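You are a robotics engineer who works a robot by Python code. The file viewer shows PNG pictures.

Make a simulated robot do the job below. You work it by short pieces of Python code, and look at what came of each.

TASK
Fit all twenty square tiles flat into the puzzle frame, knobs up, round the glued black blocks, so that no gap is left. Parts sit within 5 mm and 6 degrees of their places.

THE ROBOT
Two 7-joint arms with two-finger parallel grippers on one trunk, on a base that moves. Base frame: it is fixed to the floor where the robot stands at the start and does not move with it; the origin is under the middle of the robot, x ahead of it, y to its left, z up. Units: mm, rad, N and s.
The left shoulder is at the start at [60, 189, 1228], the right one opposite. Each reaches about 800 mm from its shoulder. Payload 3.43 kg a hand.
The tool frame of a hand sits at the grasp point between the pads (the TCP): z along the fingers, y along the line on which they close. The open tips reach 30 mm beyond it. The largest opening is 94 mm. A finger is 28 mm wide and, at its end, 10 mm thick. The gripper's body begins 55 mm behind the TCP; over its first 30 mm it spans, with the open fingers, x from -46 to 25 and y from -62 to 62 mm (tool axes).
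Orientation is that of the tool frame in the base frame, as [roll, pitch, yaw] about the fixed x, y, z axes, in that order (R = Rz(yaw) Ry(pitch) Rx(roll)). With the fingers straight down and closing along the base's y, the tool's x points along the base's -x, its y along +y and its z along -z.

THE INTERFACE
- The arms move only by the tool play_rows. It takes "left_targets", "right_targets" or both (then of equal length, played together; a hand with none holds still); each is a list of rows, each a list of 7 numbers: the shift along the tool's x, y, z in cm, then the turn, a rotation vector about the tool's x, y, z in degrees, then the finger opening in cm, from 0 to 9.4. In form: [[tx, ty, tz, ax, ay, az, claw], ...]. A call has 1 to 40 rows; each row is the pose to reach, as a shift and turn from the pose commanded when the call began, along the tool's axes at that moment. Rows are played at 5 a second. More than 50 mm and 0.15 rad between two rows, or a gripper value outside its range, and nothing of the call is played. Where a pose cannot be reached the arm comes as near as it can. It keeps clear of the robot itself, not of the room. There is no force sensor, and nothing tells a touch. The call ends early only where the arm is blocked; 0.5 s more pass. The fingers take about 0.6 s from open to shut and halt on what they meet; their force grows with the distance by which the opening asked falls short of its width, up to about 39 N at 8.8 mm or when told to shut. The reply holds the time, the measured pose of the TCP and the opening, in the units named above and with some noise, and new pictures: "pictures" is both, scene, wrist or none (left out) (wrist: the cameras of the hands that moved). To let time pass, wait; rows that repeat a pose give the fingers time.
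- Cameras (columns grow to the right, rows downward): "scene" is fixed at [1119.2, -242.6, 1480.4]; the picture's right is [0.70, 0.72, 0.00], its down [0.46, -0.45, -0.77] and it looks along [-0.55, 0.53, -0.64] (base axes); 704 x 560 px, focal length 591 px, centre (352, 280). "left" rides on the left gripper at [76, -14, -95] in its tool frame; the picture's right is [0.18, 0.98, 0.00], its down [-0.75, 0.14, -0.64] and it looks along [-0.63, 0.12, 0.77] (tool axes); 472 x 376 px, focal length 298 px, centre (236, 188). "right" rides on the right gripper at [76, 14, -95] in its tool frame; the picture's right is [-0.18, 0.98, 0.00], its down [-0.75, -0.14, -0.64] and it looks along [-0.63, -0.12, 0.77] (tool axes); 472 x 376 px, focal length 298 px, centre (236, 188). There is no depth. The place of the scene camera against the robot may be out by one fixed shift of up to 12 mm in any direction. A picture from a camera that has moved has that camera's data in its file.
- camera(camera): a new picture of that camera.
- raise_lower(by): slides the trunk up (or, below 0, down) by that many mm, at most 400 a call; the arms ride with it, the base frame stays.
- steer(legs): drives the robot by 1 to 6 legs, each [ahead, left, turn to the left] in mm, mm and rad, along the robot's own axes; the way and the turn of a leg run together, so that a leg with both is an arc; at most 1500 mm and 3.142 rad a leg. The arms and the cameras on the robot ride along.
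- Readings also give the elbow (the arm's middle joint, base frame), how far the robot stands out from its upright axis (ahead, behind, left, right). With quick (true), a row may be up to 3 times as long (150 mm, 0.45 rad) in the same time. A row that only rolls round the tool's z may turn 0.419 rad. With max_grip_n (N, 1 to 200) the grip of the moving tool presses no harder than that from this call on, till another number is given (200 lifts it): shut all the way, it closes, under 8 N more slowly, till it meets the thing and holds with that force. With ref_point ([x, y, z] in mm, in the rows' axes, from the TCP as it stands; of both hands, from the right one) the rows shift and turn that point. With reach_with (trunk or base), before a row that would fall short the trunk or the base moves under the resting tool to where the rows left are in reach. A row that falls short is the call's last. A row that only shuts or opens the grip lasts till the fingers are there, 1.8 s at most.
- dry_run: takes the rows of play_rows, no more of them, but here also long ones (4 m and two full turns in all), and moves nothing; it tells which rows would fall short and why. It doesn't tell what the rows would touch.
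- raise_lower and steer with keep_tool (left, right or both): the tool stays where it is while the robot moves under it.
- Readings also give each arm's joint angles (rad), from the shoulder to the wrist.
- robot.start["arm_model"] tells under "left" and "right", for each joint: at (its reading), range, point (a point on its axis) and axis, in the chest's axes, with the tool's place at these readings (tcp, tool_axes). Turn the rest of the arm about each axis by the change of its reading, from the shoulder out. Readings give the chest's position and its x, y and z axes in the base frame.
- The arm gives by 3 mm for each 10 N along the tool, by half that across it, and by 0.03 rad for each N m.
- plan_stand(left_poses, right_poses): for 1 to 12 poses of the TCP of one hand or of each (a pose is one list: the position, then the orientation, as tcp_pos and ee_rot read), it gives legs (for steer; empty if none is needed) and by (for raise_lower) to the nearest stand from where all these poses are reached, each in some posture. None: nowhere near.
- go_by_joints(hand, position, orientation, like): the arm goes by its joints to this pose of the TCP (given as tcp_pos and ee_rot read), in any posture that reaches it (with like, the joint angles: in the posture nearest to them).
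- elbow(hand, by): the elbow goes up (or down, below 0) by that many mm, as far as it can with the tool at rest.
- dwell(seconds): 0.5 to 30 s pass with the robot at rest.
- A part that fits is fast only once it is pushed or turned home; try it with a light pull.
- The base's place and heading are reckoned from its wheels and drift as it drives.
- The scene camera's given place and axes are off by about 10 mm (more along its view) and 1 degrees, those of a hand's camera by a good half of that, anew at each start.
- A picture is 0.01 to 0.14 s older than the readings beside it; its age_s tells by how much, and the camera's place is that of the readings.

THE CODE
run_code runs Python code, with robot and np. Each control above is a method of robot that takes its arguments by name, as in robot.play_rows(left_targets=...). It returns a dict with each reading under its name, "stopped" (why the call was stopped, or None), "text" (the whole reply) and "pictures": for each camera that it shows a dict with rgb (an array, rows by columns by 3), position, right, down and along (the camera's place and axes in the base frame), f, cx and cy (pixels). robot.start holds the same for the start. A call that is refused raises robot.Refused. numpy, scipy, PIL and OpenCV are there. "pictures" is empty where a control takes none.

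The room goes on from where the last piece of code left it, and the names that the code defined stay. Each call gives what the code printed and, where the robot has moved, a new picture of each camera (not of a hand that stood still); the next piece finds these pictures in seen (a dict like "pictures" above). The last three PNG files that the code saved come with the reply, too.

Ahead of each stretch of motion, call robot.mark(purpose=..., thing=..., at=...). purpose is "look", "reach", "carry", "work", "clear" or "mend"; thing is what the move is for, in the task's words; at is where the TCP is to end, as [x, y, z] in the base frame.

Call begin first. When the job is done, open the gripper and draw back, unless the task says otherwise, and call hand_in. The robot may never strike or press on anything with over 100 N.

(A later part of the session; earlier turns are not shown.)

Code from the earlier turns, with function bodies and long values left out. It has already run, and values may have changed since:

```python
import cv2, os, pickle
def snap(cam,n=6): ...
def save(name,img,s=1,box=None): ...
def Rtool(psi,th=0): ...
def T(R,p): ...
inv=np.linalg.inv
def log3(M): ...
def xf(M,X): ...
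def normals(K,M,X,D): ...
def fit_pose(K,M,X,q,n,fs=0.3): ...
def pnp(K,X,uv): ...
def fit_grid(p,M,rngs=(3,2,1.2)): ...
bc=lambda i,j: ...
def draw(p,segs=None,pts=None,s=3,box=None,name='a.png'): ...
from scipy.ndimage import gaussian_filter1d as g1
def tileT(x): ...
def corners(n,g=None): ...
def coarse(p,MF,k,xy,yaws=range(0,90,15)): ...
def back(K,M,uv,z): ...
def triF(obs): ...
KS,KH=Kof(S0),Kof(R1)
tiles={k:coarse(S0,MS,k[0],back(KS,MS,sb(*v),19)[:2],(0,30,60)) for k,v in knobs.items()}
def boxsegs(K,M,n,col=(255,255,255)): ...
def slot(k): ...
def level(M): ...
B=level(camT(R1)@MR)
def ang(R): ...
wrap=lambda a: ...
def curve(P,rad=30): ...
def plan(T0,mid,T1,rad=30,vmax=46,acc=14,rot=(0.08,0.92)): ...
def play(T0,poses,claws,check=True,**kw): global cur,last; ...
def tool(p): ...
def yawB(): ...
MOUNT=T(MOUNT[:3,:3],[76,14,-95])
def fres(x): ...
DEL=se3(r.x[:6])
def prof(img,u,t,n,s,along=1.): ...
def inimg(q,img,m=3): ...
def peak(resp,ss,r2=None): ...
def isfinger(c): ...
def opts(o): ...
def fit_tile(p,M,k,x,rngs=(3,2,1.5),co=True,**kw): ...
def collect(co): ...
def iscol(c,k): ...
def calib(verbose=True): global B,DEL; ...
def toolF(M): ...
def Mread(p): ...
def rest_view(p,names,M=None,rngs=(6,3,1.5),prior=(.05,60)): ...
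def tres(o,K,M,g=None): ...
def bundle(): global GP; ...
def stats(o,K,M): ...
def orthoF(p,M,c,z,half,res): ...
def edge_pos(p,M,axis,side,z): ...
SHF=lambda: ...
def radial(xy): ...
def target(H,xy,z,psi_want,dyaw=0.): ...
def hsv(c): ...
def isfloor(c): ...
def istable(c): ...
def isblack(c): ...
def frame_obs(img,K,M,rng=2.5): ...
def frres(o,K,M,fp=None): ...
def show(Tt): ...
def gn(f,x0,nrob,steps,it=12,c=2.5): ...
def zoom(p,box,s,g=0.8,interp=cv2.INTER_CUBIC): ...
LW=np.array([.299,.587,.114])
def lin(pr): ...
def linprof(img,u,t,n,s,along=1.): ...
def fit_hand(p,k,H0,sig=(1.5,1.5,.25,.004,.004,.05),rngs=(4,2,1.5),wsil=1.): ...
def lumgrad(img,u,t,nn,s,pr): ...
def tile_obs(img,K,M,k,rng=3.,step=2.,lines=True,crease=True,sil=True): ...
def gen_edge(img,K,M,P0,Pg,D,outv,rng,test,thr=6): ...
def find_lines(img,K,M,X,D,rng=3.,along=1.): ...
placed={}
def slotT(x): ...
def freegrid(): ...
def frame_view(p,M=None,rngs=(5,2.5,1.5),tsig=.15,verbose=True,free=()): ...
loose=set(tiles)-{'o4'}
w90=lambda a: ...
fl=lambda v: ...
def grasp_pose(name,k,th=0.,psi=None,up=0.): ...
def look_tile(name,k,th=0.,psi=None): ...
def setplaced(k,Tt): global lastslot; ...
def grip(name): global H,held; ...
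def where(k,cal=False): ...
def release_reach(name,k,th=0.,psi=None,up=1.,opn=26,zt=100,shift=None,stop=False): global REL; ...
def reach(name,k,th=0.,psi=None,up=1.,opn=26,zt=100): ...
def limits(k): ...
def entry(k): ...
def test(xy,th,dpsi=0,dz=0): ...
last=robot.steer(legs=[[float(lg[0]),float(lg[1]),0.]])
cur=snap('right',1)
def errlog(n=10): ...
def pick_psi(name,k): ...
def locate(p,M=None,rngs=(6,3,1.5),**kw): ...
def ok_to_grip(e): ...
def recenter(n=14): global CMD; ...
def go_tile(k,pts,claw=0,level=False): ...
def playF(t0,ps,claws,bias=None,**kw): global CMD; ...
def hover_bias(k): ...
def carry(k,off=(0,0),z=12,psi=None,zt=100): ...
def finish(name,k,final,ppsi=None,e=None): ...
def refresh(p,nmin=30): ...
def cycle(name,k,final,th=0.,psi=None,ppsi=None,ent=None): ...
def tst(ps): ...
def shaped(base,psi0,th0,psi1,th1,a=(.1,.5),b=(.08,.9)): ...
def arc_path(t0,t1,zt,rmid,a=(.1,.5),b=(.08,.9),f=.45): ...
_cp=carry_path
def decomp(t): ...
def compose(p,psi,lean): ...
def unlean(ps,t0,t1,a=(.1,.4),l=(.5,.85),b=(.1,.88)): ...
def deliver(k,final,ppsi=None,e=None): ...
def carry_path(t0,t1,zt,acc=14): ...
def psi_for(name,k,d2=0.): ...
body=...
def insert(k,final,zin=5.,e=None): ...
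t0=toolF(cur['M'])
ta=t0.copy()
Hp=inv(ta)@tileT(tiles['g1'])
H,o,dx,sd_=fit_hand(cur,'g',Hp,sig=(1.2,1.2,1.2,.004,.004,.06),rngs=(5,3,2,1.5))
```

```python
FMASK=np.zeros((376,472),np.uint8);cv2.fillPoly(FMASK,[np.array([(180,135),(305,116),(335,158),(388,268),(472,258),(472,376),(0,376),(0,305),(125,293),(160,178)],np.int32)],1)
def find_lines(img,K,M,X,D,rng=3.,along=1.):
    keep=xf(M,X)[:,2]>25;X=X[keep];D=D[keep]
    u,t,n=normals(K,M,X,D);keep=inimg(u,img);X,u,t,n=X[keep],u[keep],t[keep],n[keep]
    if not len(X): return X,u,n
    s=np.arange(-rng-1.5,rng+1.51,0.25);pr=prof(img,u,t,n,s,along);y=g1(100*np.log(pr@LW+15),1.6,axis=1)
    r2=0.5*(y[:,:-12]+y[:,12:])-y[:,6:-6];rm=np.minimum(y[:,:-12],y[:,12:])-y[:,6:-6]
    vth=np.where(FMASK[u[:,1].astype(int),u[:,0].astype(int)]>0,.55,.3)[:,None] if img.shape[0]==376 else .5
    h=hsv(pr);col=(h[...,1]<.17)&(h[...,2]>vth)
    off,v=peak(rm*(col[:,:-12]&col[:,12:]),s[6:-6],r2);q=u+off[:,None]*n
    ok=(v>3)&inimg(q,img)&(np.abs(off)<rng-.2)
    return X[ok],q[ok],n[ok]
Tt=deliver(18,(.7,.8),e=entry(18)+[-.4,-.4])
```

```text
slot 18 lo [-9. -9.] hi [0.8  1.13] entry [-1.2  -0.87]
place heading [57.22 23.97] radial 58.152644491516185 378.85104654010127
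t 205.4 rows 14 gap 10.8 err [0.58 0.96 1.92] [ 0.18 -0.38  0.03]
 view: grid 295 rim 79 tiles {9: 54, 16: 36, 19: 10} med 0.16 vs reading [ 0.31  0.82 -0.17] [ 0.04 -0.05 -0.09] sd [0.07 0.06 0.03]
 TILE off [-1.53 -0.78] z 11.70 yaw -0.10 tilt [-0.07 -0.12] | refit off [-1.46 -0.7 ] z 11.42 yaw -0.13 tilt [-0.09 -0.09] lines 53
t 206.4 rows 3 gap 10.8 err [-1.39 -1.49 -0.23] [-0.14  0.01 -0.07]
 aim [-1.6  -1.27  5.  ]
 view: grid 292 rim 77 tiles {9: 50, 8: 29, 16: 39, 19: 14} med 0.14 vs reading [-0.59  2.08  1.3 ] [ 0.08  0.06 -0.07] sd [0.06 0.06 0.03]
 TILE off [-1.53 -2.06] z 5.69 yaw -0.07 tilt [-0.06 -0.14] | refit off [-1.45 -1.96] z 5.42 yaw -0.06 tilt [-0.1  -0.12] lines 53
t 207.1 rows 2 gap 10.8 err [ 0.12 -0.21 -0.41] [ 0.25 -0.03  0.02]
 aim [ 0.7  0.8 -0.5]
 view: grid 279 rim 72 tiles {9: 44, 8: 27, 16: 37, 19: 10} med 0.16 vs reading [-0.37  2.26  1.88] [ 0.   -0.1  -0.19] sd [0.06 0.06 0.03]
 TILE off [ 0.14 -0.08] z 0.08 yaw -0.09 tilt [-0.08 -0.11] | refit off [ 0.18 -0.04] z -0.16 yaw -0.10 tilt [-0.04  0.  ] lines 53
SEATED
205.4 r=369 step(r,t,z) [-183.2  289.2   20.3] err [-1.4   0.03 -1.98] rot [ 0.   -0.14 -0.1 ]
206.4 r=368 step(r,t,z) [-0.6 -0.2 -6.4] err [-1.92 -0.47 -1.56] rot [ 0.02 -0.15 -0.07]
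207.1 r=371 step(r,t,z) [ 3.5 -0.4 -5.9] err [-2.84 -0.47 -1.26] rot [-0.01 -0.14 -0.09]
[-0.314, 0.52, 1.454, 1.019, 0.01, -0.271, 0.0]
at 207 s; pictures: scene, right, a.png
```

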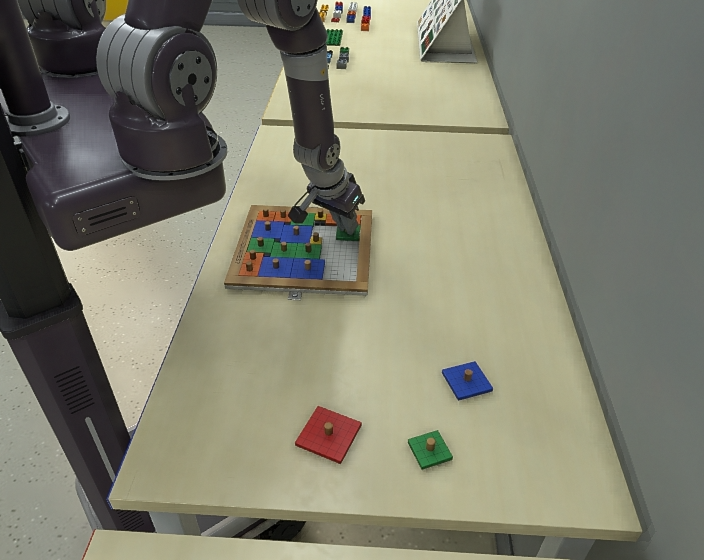

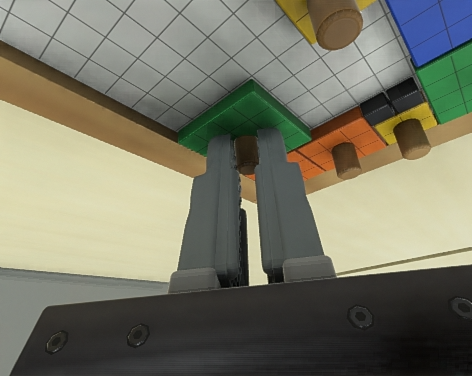

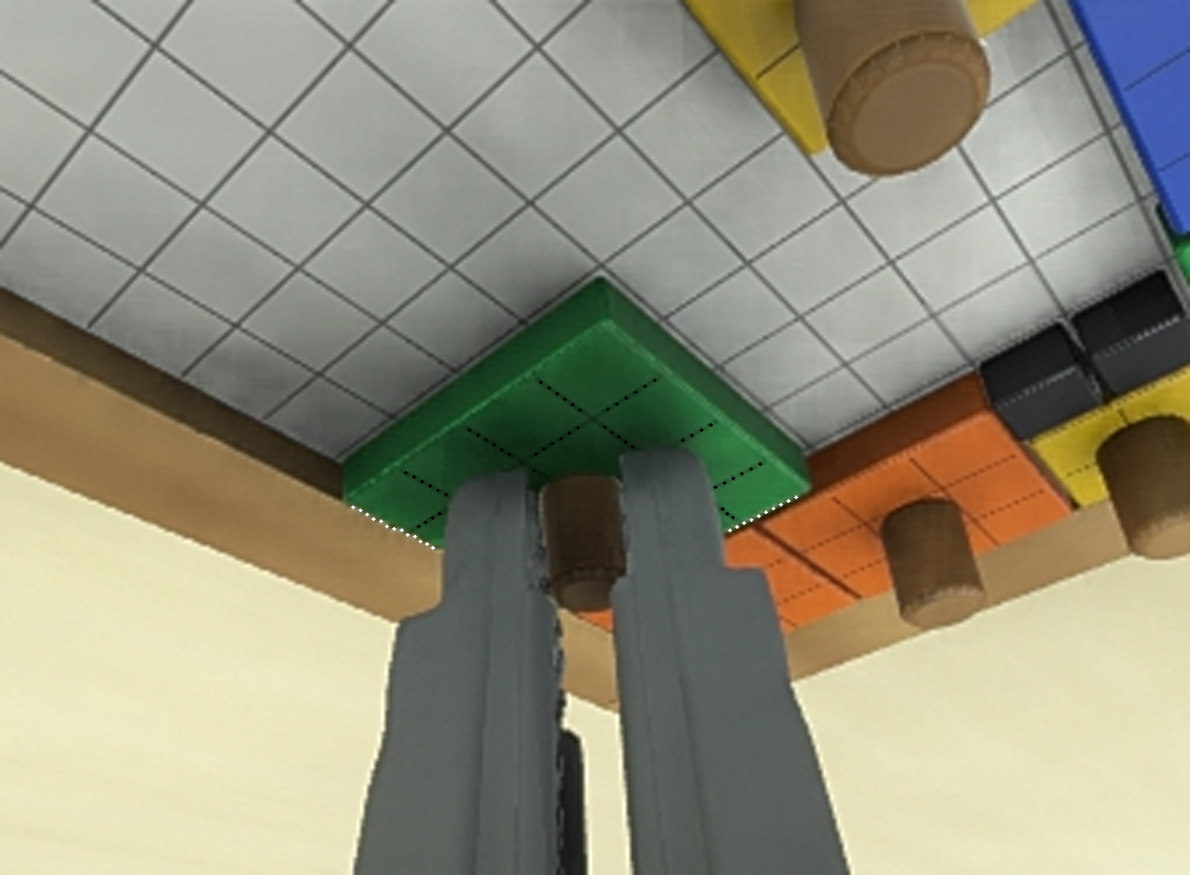

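```python
def carry_path(t0,t1,zt,acc=14):
    (p0,th0),(p1,th1)=ang(t0[:3,:3]),ang(t1[:3,:3])
    if max(abs(th0),abs(th1))<np.radians(3): return _cp(t0,t1,zt,acc)
    a=t0[:3,3].copy();b=t1[:3,3].copy();a[2]=b[2]=zt
    d0=wrap(p0-radial(a)[0]);d1=wrap(p1-radial(b)[0]);L=np.linalg.norm(b-a)
    for vm in (46,42,38,34,30,26,22):
        ps=plan(T(np.eye(3),t0[:3,3]),[a,b],T(np.eye(3),t1[:3,3]),rad=[(zt-t0[2,3]-8,45),(45,zt-t1[2,3]-4)],acc=acc,vmax=vm);out=[]
        for p in ps:
            s=np.linalg.norm(p[:2,3]-a[:2])/L;W_=lambda r:np.clip((s-r[0])/(r[1]-r[0]),0,1)
            out.append(T(Rtool(radial(p[:3,3])[0]+d0*(1-W_((0,.35)))+d1*W_((.62,.99)),th0+(th1-th0)*W_((.05,.62))),p[:3,3]))
        out[-1]=t1
        if max(np.linalg.norm(log3(inv(x)@y)[3:]) for x,y in zip([t0]+out,out))<.135: break
    return out
e=release_reach('g6',13,psi=pick_psi('g6',13),up=.3,shift=np.array([.7,.8]));refresh(REL);print(last['right_joint angles'])
print({k:((v[:2]-slot(k)).round(2),np.degrees(v[2]).round(1)) for k,v in placed.items()})
entry(13)
```

```text
grasp heading [-17.72   0.  ] radial -26.92985480289795 388.93942277730537
t 207.9 rows 3 gap 26.0 err [ 1.32 -0.74  0.46] [-0.08  0.13 -0.08]
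 view: grid 256 rim 66 tiles {9: 40, 8: 26, 16: 38, 19: 15, 18: 64} med 0.14 vs reading [-1.76  1.53  0.57] [ 0.05 -0.02 -0.15] sd [0.06 0.05 0.03]
 released 18 off [0.81 1.05] -0.04
t 213.2 rows 20 gap 31.9 err [-0.14  0.26  1.15] [-0.05  0.48 -0.22]
 view: grid 0 rim 0 tiles {'g6': 142} med 0.3 vs reading [-0.15  0.67 -0.88] [-0.03 -0.02 -0.01] sd [1.09 0.85 0.7 ]
 to grasp (tool axes) [ 2.54 -1.05  0.25] [ 0.01 -0.34  0.  ]
[1.164, 0.902, 0.846, 1.073, -0.002, 0.323, -0.162]
{0: (array([-0.54, -0.73]), np.float64(-0.0)), 5: (array([-1.03, -0.6 ]), np.float64(-0.0)), 7: (array([ 0.18, -1.34]), np.float64(-0.2)), 1: (array([-0.73, -1.22]), np.float64(-0.0)), 2: (array([ 0.19, -0.49]), np.float64(0.1)), 3: (array([-0.54, -0.4 ]), np.float64(0.4)), 4: (array([-0.68, -0.45]), np.float64(0.0)), 6: (array([-0.08, -0.43]), np.float64(0.2)), 9: (array([-0.2,  0.3]), np.float64(0.0)), 8: (array([-1.  , -0.01]), np.float64(0.4)), 10: (array([-1.48, -0.59]), np.float64(0.0)), 11: (array([-0.41, -0.54]), np.float64(-0.1)), 14: (array([-0.41,  0.2 ]), np.float64(-0.0)), 12: (array([-1.39, -0.53]), np.float64(-0.1)), 16: (array([-0.59,  0.57]), np.float64(-0.1)), 19: (array([-0.52,  0.5 ]), np.float64(0.5)), 18: (array([0.81, 1.05]), np.float64(-0.0))}
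slot 13 lo [-0.99 -1.31] hi [1.6 0.8] entry [ 0.3  -0.26]
at 213 s; pictures: scene, right
```

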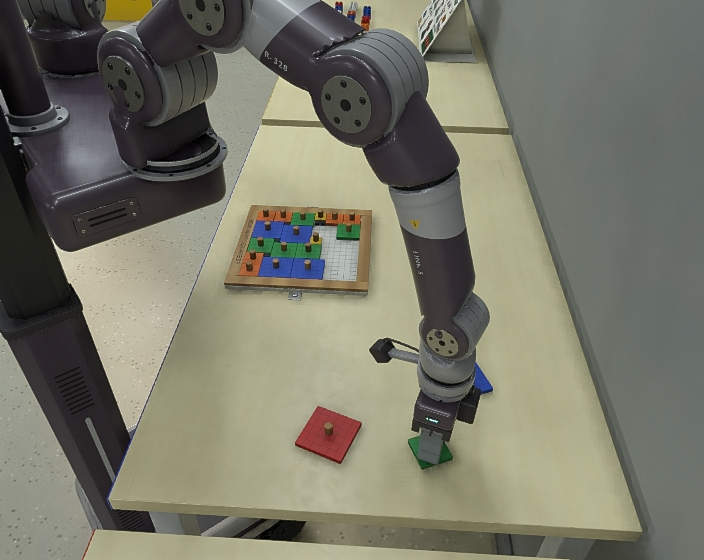

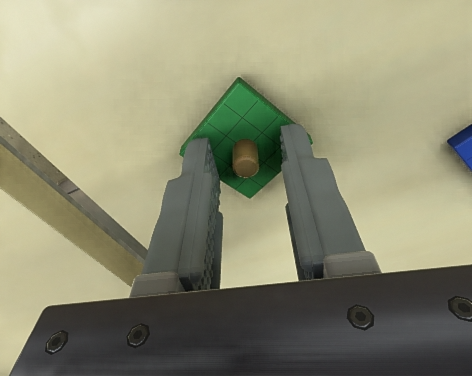

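```python
grip('g6')
Tt=deliver(13,(0.,.6),e=(.2,-.05))
```

```text
t 214.5 rows 1 gap 10.9 err [-0.48  0.89  0.46] [-0.03 -0.33 -0.02]
 in hand [ 1.88 -0.09 41.24] moved [ 0.35 -0.24  0.19] [-0.14  0.2  -0.31] [(0, 70, 0.01, 0.09), (2, 25, -0.03, 0.24), (3, 53, 0.05, 0.18)]
place heading [49.44 -0.28] radial 64.68950642993131 357.13803000718735
t 219.3 rows 19 gap 10.8 err [-0.    0.84 -1.32] [-0.    0.09  0.21]
 view: grid 305 rim 103 tiles {6: 35, 9: 115, 8: 132, 11: 45, 18: 52} med 0.23 vs reading [-0.77 -0.07 -0.25] [ 0.07 -0.02 -0.2 ] sd [0.07 0.09 0.04]
 TILE off [-0.07  0.8 ] z 13.51 yaw -0.10 tilt [ 0.08 -0.09] | refit off [-0.2   0.85] z 13.40 yaw -0.12 tilt [ 0.49 -0.  ] lines 53
t 220.2 rows 3 gap 10.8 err [ 0.09  0.61 -0.59] [-0.02  0.    0.08]
 aim [ 0.2  -0.05  5.  ]
 view: grid 290 rim 98 tiles {6: 26, 9: 115, 8: 138, 11: 52, 18: 54} med 0.22 vs reading [ 0.34  0.19 -0.75] [ 0.   -0.04 -0.11] sd [0.07 0.08 0.04]
 TILE off [ 0.45 -0.66] z 5.05 yaw -0.11 tilt [ 0.12 -0.03] | refit off [ 0.34 -0.59] z 4.94 yaw -0.13 tilt [0.48 0.06] lines 53
t 220.8 rows 2 gap 10.8 err [-1.62 -1.4   1.17] [-0.04  0.01 -0.01]
 aim [ 0.   0.6 -0.5]
 view: grid 279 rim 93 tiles {6: 20, 9: 114, 8: 137, 11: 52, 18: 52} med 0.24 vs reading [-0.51  0.37  1.22] [ 0.01 -0.   -0.08] sd [0.07 0.08 0.04]
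 TILE off [0.66 0.56] z -0.15 yaw -0.10 tilt [ 0.12 -0.02] | refit off [0.57 0.63] z -0.26 yaw -0.22 tilt [0.45 0.02] lines 51
SEATED
219.3 r=358 step(r,t,z) [366.9 389.7  19.6] err [-1.23  0.47 -0.1 ] rot [ 0.11 -0.05 -0.1 ]
220.2 r=357 step(r,t,z) [-0.6 -0.8 -8.4] err [-1.67  0.11 -0.16] rot [ 0.12  0.03 -0.11]
220.8 r=358 step(r,t,z) [ 0.9  0.8 -5.4] err [-1.41 -0.37  0.08] rot [ 0.11  0.04 -0.1 ]
[-0.421, 0.822, 0.859, 1.258, 0.024, 0.204, 0.229]
at 221 s; pictures: scene, right, a.png
```

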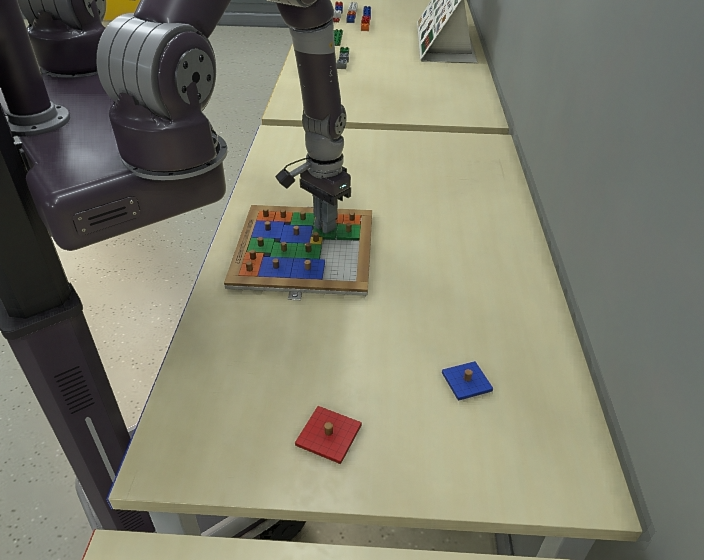

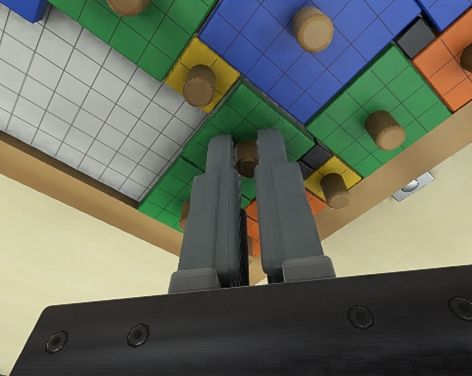

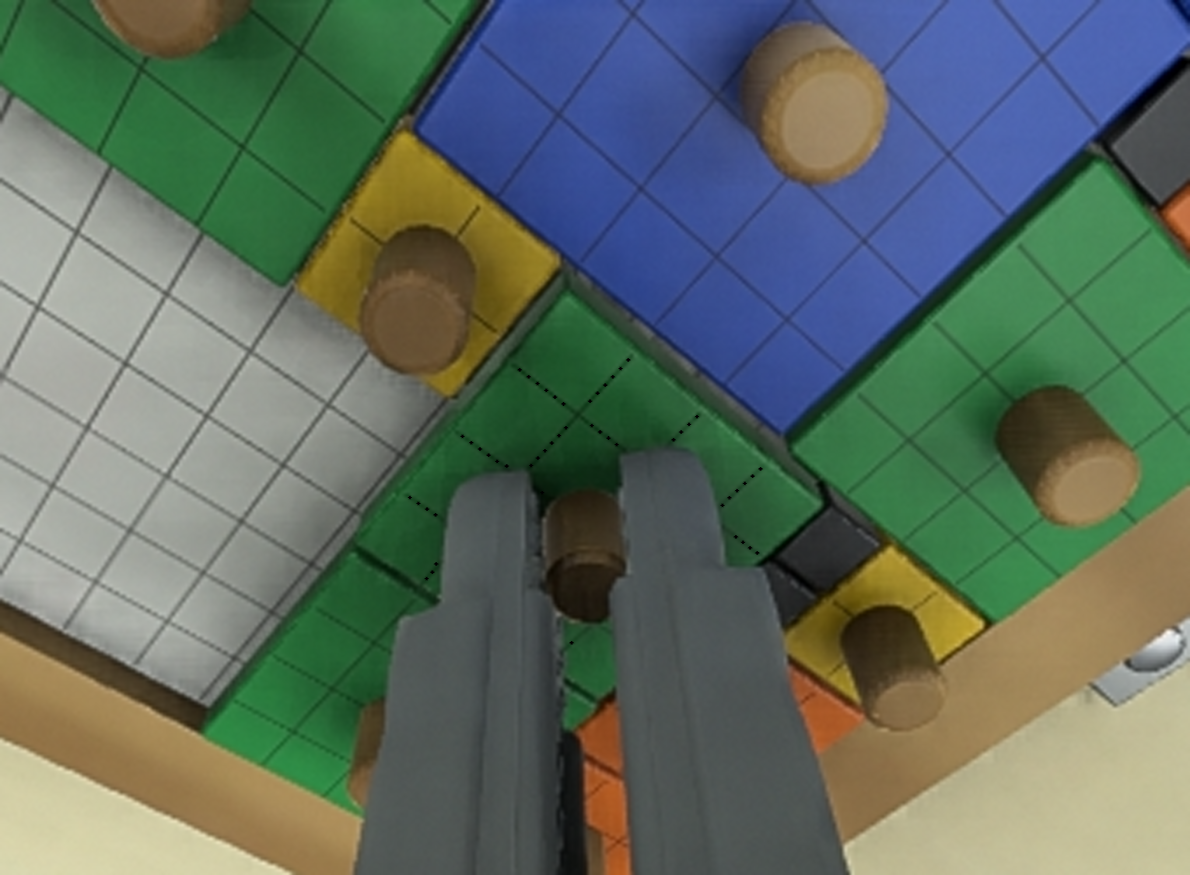

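```python
e=release_reach('r1',15,psi=pick_psi('r1',15),up=.5);refresh(REL);print(last['right_joint angles'])
if ok_to_grip(e):
    grip('r1');en=entry(15)+[-.1,.3]
    Tt=deliver(15,(-.2,1.1),e=en)
```

```text
grasp heading [-54.07   0.  ] radial -38.20800085315343 261.1925482573229
t 221.4 rows 1 gap 25.8 err [-1.47  0.24  0.18] [0.14 0.01 0.08]
 view: grid 273 rim 88 tiles {6: 19, 9: 114, 8: 138, 11: 52, 16: 16, 19: 22, 18: 31, 13: 60} med 0.22 vs reading [0.78 2.49 0.66] [ 0.01 -0.11 -0.1 ] sd [0.07 0.08 0.04]
 released 13 off [0.59 0.61] -0.31
t 226.9 rows 22 gap 31.6 err [-0.07  0.92  2.42] [0.06 0.17 0.11]
 view: grid 0 rim 0 tiles {'r1': 301} med 0.21 vs reading [ 0.39  0.08 -0.19] [-0.08 -0.06 -0.05] sd [1.09 0.84 0.7 ]
 to grasp (tool axes) [-1.24 -1.2  -0.05] [-0.04 -0.12 -0.  ]
  moved 9 [-0.36  0.76] 0.04 114
[1.353, 0.555, 1.257, 1.346, 0.129, -0.014, 0.159]
t 228.3 rows 1 gap 10.9 err [ 0.27  0.29 -0.18] [0.08 0.03 0.03]
 in hand [-1.38  0.06 41.33] moved [ 0.15  0.13 -0.2 ] [-0.08 -0.09  0.01] [(0, 93, 0.08, 0.15), (2, 47, -0.09, 0.14), (3, 188, 0.06, 0.12)]
slot 15 lo [-1.22 -1.39] hi [0.8  1.29] entry [-0.21 -0.05]
place heading [56.86 -0.23] radial 54.329931978605856 322.4606044699533
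t 234.5 rows 26 gap 10.9 err [ 4.15  1.11 -0.01] [ 0.26 -0.03 -0.11]
 view: grid 156 rim 79 tiles {7: 8, 9: 55, 8: 126, 10: 15, 11: 90, 16: 40, 19: 22, 18: 31, 13: 103} med 0.21 vs reading [-1.02 -0.12  0.21] [-0.05 -0.04 -0.07] sd [0.08 0.1  0.04]
 TILE off [0.32 0.19] z 11.47 yaw -0.17 tilt [0.07 0.16] | refit off [0.22 0.03] z 11.57 yaw -0.16 tilt [0.27 0.24] lines 187
t 235.4 rows 3 gap 10.9 err [ 0.55 -0.3  -1.27] [ 0.03 -0.    0.  ]
 aim [-0.31  0.25  5.  ]
 view: grid 159 rim 62 tiles {7: 10, 9: 41, 8: 112, 10: 21, 11: 99, 16: 41, 19: 22, 18: 31, 13: 109} med 0.2 vs reading [-0.74  0.24 -0.54] [-0.08 -0.05 -0.08] sd [0.07 0.1  0.04]
 TILE off [ 0.05 -0.32] z 5.34 yaw -0.17 tilt [0.07 0.18] | refit off [-0.05 -0.47] z 5.43 yaw -0.17 tilt [0.24 0.26] lines 188
t 236.1 rows 2 gap 10.9 err [0.08 0.44 0.81] [-0.08  0.09  0.03]
 aim [-0.2  1.1 -0.5]
 view: grid 157 rim 72 tiles {7: 12, 9: 32, 8: 107, 10: 23, 11: 100, 16: 40, 19: 21, 18: 29, 13: 109} med 0.21 vs reading [-0.3   0.13  0.7 ] [-0.03 -0.01 -0.04] sd [0.07 0.09 0.04]
 TILE off [-0.6   0.56] z -0.32 yaw -0.20 tilt [0.12 0.23] | refit off [-0.64  0.46] z -0.20 yaw -0.23 tilt [0.05 0.04] lines 192
SEATED
234.5 r=322 step(r,t,z) [332.  258.7  19.6] err [-1.43 -0.32 -2.08] rot [-0.03  0.17 -0.17]
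235.4 r=322 step(r,t,z) [-0.1  0.6 -6.6] err [-1.87 -0.95 -1.65] rot [-0.05  0.19 -0.17]
236.1 r=322 step(r,t,z) [ 1.2  1.  -5.9] err [-2.73 -0.95 -1.38] rot [-0.04  0.25 -0.2 ]
[-0.248, 0.686, 1.044, 1.276, -0.016, 0.141, -0.031]
at 236 s; pictures: scene, right, a.png
```

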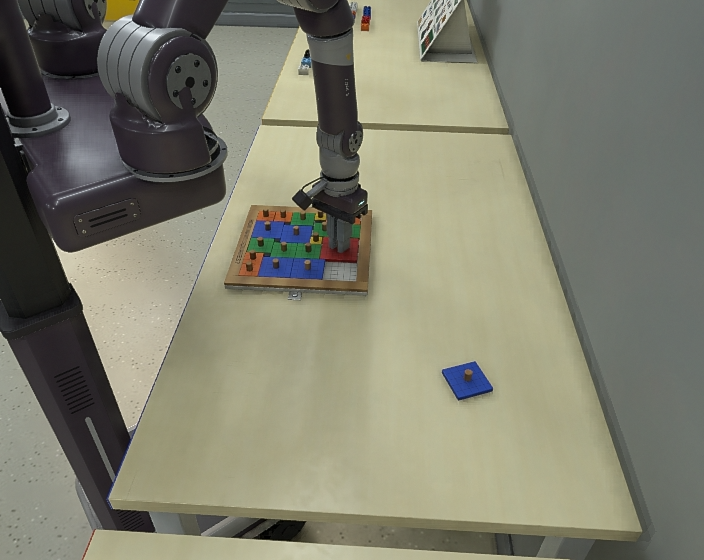

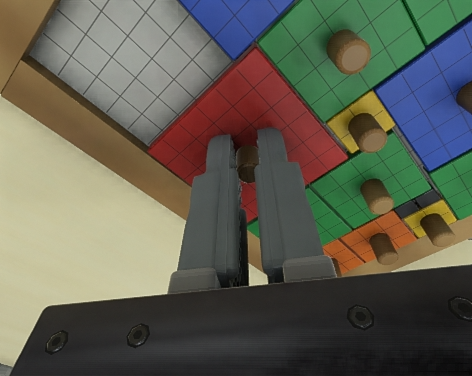

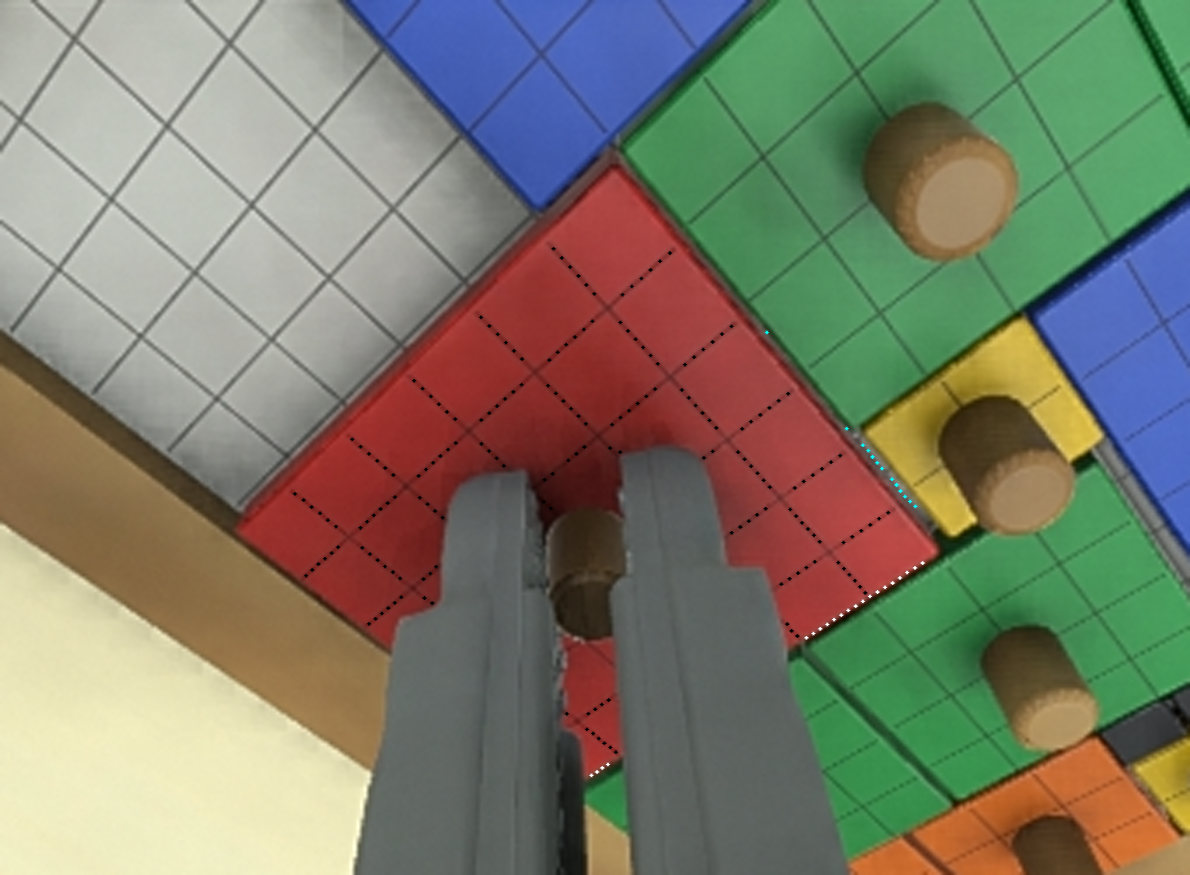

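```python
e=release_reach('b4',17,psi=pick_psi('b4',17),up=.5);refresh(REL);print(last['right_joint angles'])
if ok_to_grip(e):
    grip('b4');en=entry(17)+[0,.35]
    Tt=deliver(17,(-.6,.1),e=en)
```

```text
grasp heading [-13.09   0.  ] radial -6.649212355343873 411.7364872641821
t 236.8 rows 1 gap 25.8 err [-0.16  0.62 -0.21] [-0.26 -0.2  -0.04]
 view: grid 140 rim 64 tiles {7: 10, 9: 32, 8: 106, 11: 97, 16: 38, 18: 31, 13: 105, 15: 209} med 0.19 vs reading [ 0.3   0.86 -0.24] [ 0.09 -0.01 -0.05] sd [0.07 0.09 0.04]
 released 15 off [-0.79  0.79] -0.18
t 241.0 rows 16 gap 31.6 err [-1.37  4.01 -1.81] [-0.04 -0.25 -0.18]
 view: grid 0 rim 0 tiles {'b4': 194} med 0.18 vs reading [ 0.4   0.76 -0.23] [0.02 0.   0.  ] sd [1.09 0.84 0.71]
 to grasp (tool axes) [-0.93 -2.71  1.1 ] [ 0.08  0.07 -0.  ]
  moved 16 [-0.71  0.94] -0.12 38
[0.808, 0.934, 0.824, 0.997, 0.005, 0.386, 0.11]
t 242.4 rows 1 gap 10.7 err [ 1.99 -0.81 -0.53] [ 0.18  0.32 -0.13]
 in hand [-1.1  -0.09 42.68] moved [ 0.2  -0.09 -0.39] [ 0.03 -0.12 -0.02] [(0, 90, -0.02, 0.05), (2, 33, -0.02, 0.04), (3, 112, -0.01, 0.18)]
slot 17 lo [-2.28 -0.8 ] hi [0.8  1.49] entry [-0.74  0.34]
place heading [55.13 -0.01] radial 45.35411566816634 276.4535639937038
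t 246.8 rows 18 gap 10.7 err [-0.89 -2.92  1.1 ] [ 0.19 -0.2   0.38]
 view: grid 0 rim 21 tiles {5: 9, 8: 24, 10: 176, 11: 113, 16: 32, 19: 9, 18: 89, 13: 99, 15: 189} med 0.12 vs reading [-1.19  1.27  0.21] [ 0.01  0.01 -0.04] sd [0.17 0.13 0.13]
 TILE off [-0.03  1.  ] z 12.38 yaw -0.24 tilt [ 0.02 -0.05] | refit off [0.13 1.14] z 12.03 yaw -0.27 tilt [-0.09 -0.13] lines 114
t 247.7 rows 3 gap 10.7 err [ 1.78  0.01 -0.12] [-0.04 -0.01 -0.15]
 aim [-0.74  0.69  5.  ]
 view: grid 0 rim 21 tiles {5: 11, 8: 14, 10: 188, 11: 112, 16: 19, 18: 82, 13: 94, 15: 191} med 0.12 vs reading [-0.9   0.36 -0.51] [-0.06  0.06 -0.1 ] sd [0.17 0.12 0.12]
 TILE off [-0.96 -0.47] z 5.41 yaw -0.17 tilt [ 0.1  -0.02] | refit off [-0.83 -0.35] z 5.10 yaw -0.21 tilt [-0.01 -0.07] lines 113
t 248.4 rows 2 gap 10.7 err [-0.71 -0.4   0.85] [ 0.09 -0.03  0.11]
 aim [-0.6  0.1 -0.5]
 view: grid 0 rim 21 tiles {10: 188, 11: 106, 16: 8, 18: 68, 13: 93, 15: 190} med 0.11 vs reading [-0.69  0.11  1.05] [-0.01 -0.   -0.08] sd [0.18 0.13 0.13]
 TILE off [-0.39 -0.19] z 0.39 yaw -0.22 tilt [-0.   -0.05] | refit off [-0.2   0.01] z -0.06 yaw -0.25 tilt [-0.11 -0.14] lines 113
SEATED
246.8 r=276 step(r,t,z) [ 21.3 322.5  20.7] err [-0.8  -0.11 -1.26] rot [ 0.05 -0.02 -0.24]
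247.7 r=274 step(r,t,z) [-0.9  0.3 -7. ] err [-1.57 -0.79 -1.21] rot [ 0.08  0.06 -0.17]
248.4 r=275 step(r,t,z) [ 0.5  0.2 -5.6] err [-1.45 -1.16 -0.63] rot [ 0.04 -0.04 -0.22]
[-0.086, 0.497, 1.311, 1.267, 0.01, 0.063, -0.19]
at 248 s; pictures: scene, right, a.png
```

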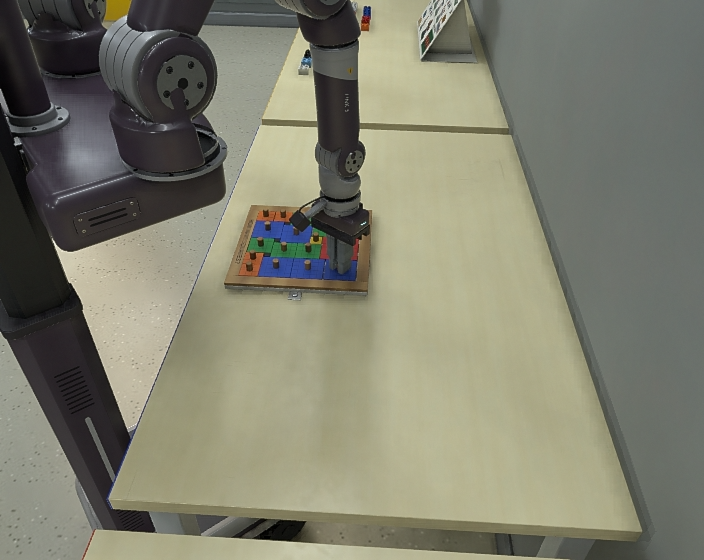

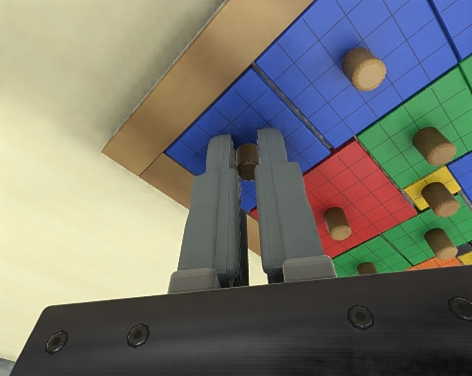

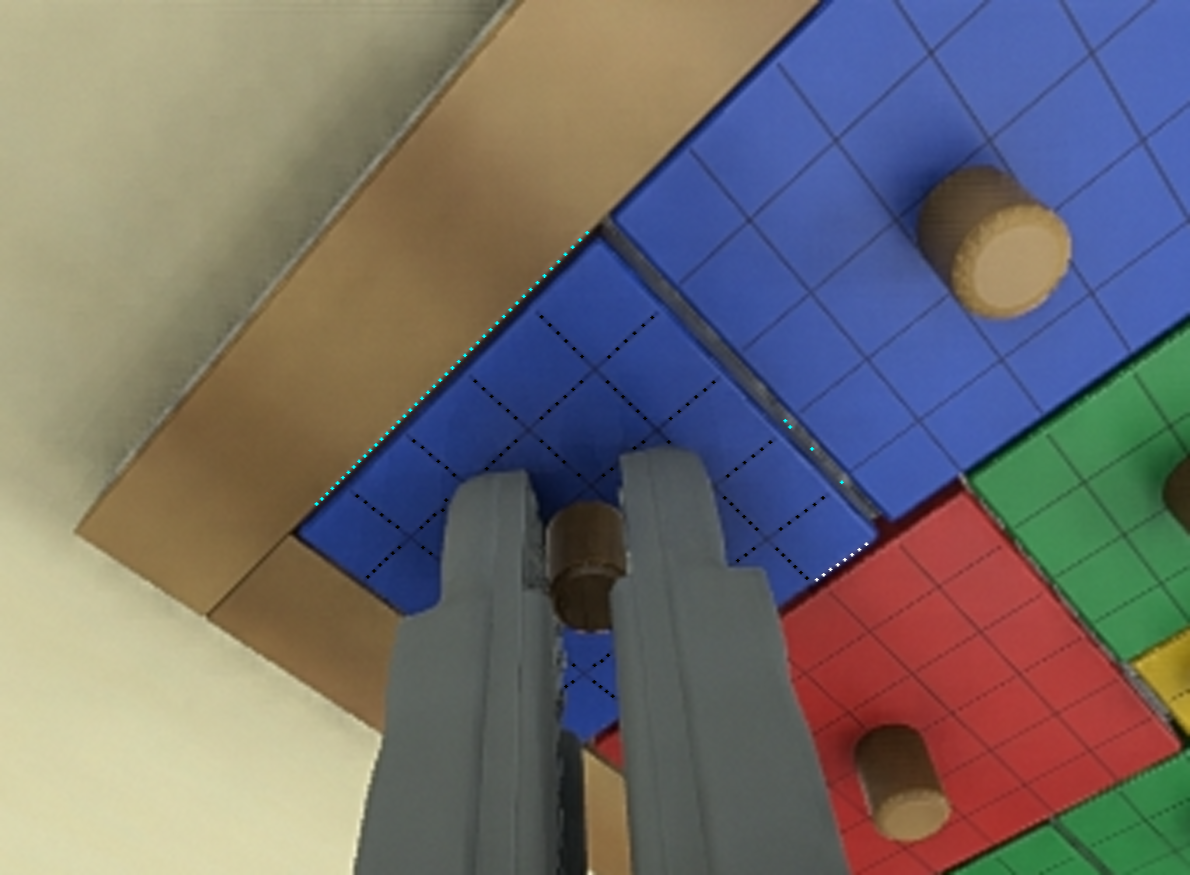

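```python
release_reach(None,None,stop=True);refresh(REL)
t0=toolF(cur['M']);t1=T(Rtool(np.radians(105)),[190,30,230])
ps=plan(t0,[],t1,rot=(.25,.95))
robot.mark(purpose='clear',thing='blue tile',at=fl(xf(B,t1[:3,3])))
n=len(ps);playF(t0,ps,[26,26]+list(np.linspace(35,94,n-2)))
FIN=snap('right',4);SF=snap('scene',6)
M=locate(FIN,tsig=.7)
for k in sorted(placed):
    v=FIN['tl'].get(k);print(k,'last',(placed[k][:2]-slot(k)).round(1),np.degrees(placed[k][2]).round(1),'| now',None if v is None else ((v[:2]-slot(k)).round(1),np.degrees(v[2]).round(1)))
save('a.png',SF['rgb'],7,(215,195,385,310))
save('b.png',FIN['rgb'],3,(0,0,472,300))
```

```text
t 249.1 rows 1 gap 25.8 err [0.36 0.3  0.17] [ 0.03  0.06 -0.  ]
 view: grid 0 rim 33 tiles {5: 8, 10: 188, 11: 107, 16: 9, 18: 44, 13: 90, 15: 161, 17: 125} med 0.11 vs reading [-0.84  0.13  0.98] [-0.    0.01 -0.06] sd [0.16 0.12 0.11]
 released 17 off [-0.47 -0.04] -0.2
  moved 10 [-1.81 -0.7 ] -0.02 188
  moved 13 [0.19 0.81] -0.09 90
t 252.4 rows 14 gap 93.8 err [1.53 1.23 0.14] [ 0.03 -0.08 -0.38]
 view: grid 0 rim 199 tiles {0: 36, 5: 160, 7: 64, 1: 33, 2: 31, 3: 26, 8: 94, 10: 179, 11: 81, 18: 69, 13: 60, 15: 229, 17: 172} med 0.29 vs reading [-0.64 -1.43 -0.66] [ 0.04  0.06 -0.07] sd [0.29 0.34 0.21]
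0 last [-0.5 -0.7] -0.0 | now (array([-0.6, -0.7]), np.float64(-0.2))
1 last [-0.7 -1.2] -0.0 | now (array([-0.8, -1.1]), np.float64(-0.0))
2 last [ 0.2 -0.5] 0.1 | now (array([ 0.3, -0.5]), np.float64(0.1))
3 last [-0.5 -0.4] 0.4 | now (array([-0.5, -0.9]), np.float64(0.8))
4 last [-0.7 -0.4] 0.0 | now None
5 last [-1.  -0.6] -0.0 | now (array([-1. , -0.6]), np.float64(-0.1))
6 last [-0.1 -0.4] 0.2 | now None
7 last [ 0.2 -1.3] -0.2 | now (array([ 0.2, -1.5]), np.float64(0.0))
8 last [-1.1  0.1] 0.4 | now (array([-1.2,  0. ]), np.float64(0.4))
9 last [-0.5  0.8] 0.0 | now None
10 last [-1.8 -0.7] -0.0 | now (array([-1.5, -0.5]), np.float64(0.1))
11 last [-0.8 -0.5] -0.1 | now (array([-0.4, -0.6]), np.float64(0.0))
12 last [-1.4 -0.5] -0.1 | now None
13 last [0.2 0.8] -0.1 | now (array([0.4, 0.8]), np.float64(-0.4))
14 last [-0.4  0.2] -0.0 | now None
15 last [-1.   0.9] -0.1 | now (array([-0.8,  0.8]), np.float64(-0.1))
16 last [-0.7  0.9] -0.1 | now None
17 last [-0.5 -0. ] -0.2 | now (array([-0.4,  0.2]), np.float64(-0.2))
18 last [0.8 1.3] -0.2 | now (array([0.8, 1.3]), np.float64(-0.1))
19 last [-0.5  0.5] 0.5 | now None
at 252 s; pictures: scene, right, a.png, b.png
```

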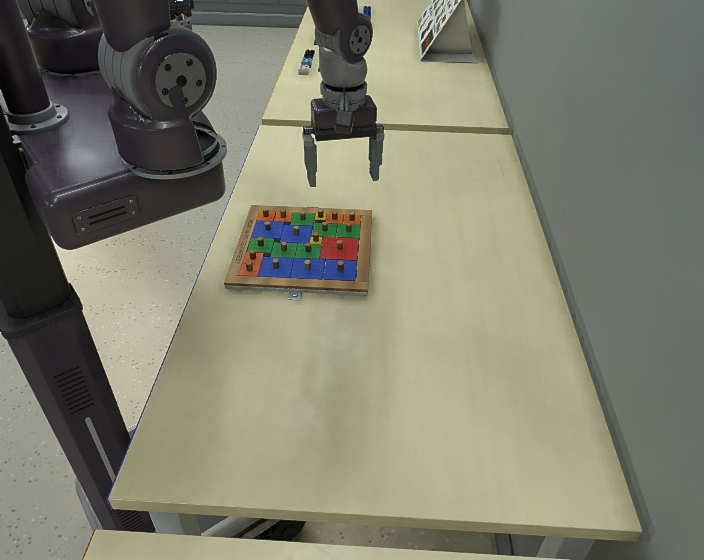

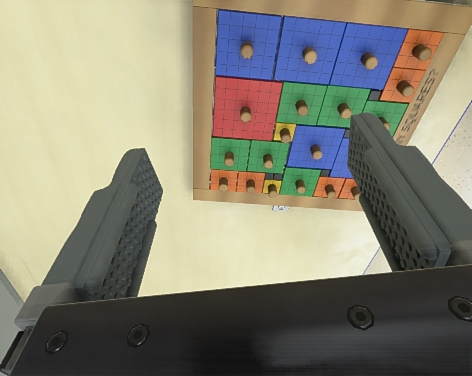

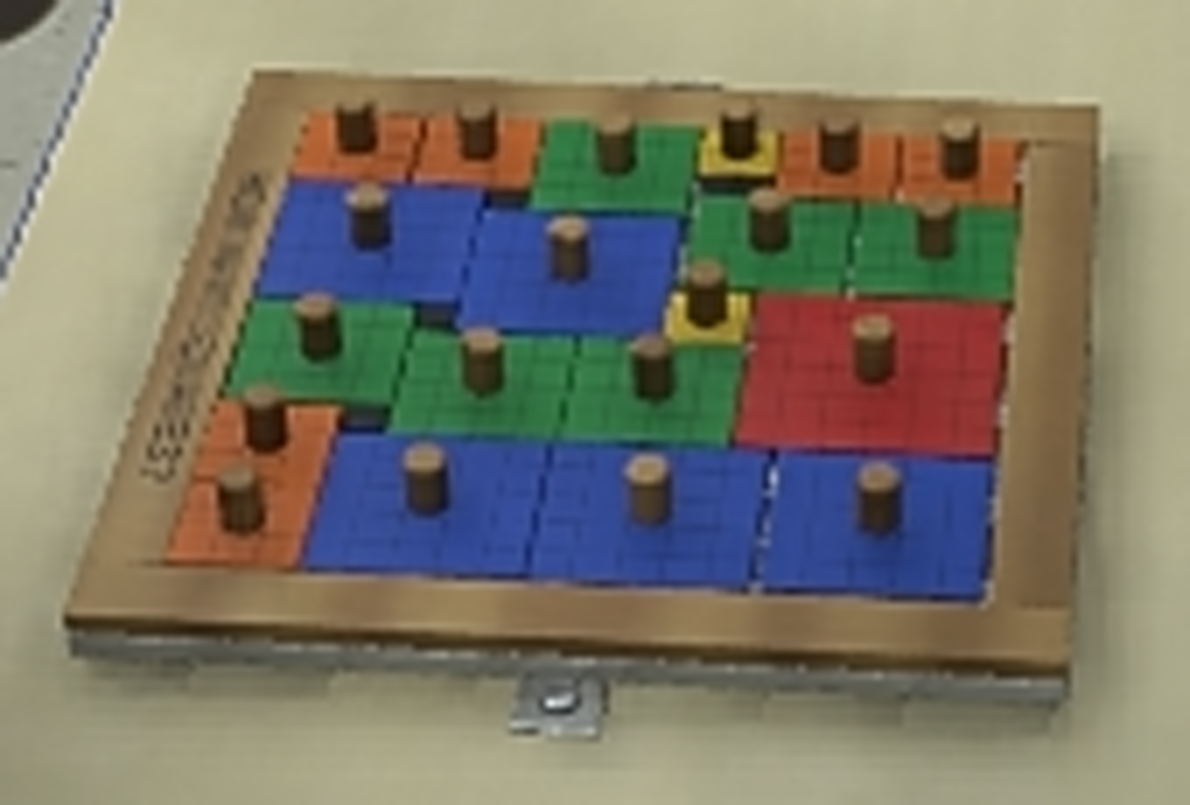

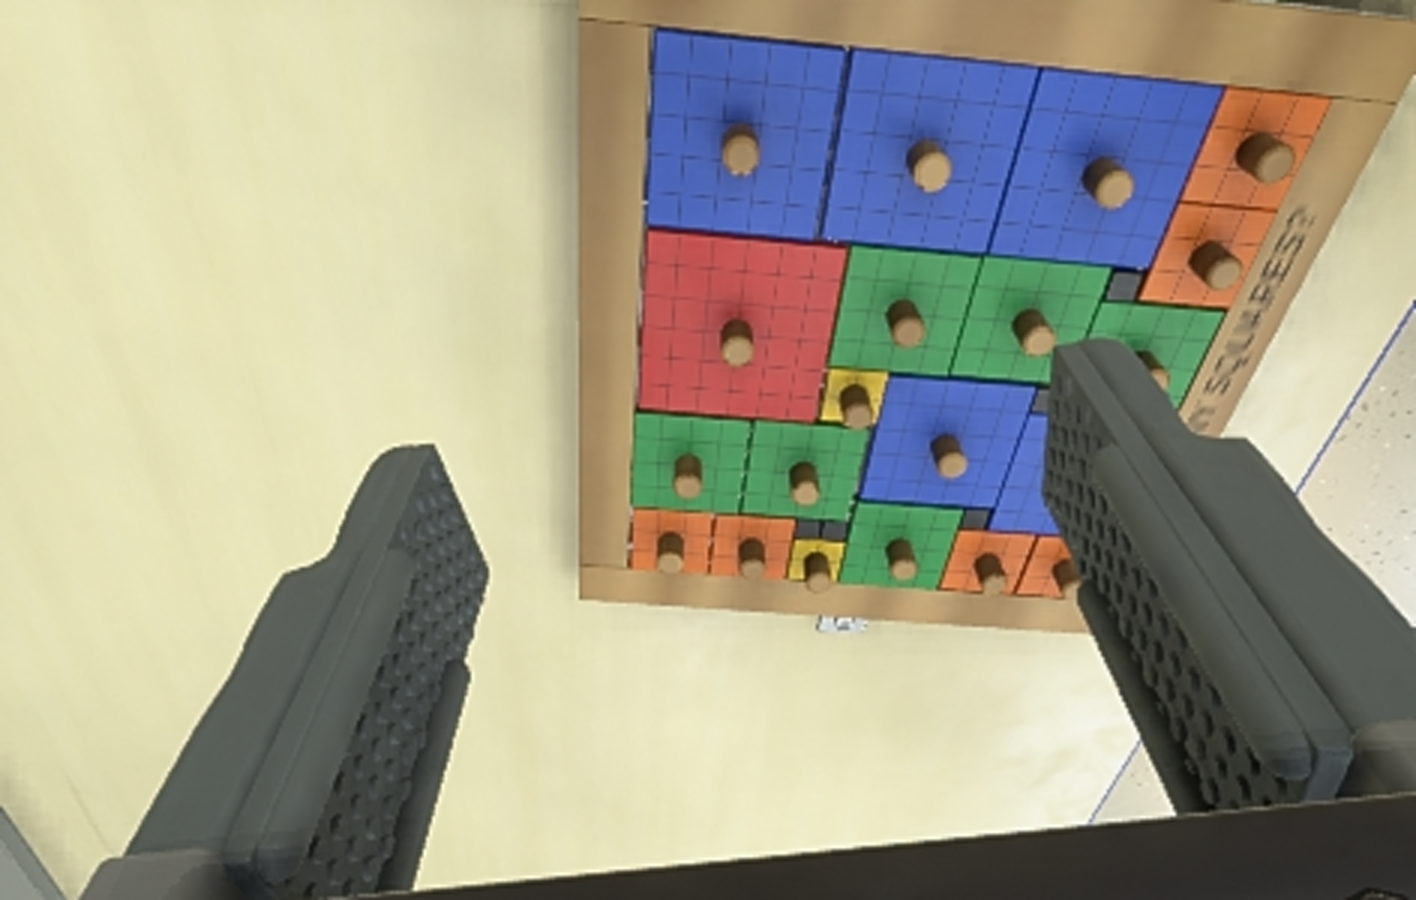

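Request:
hand_in()

```text
Handed in.
```

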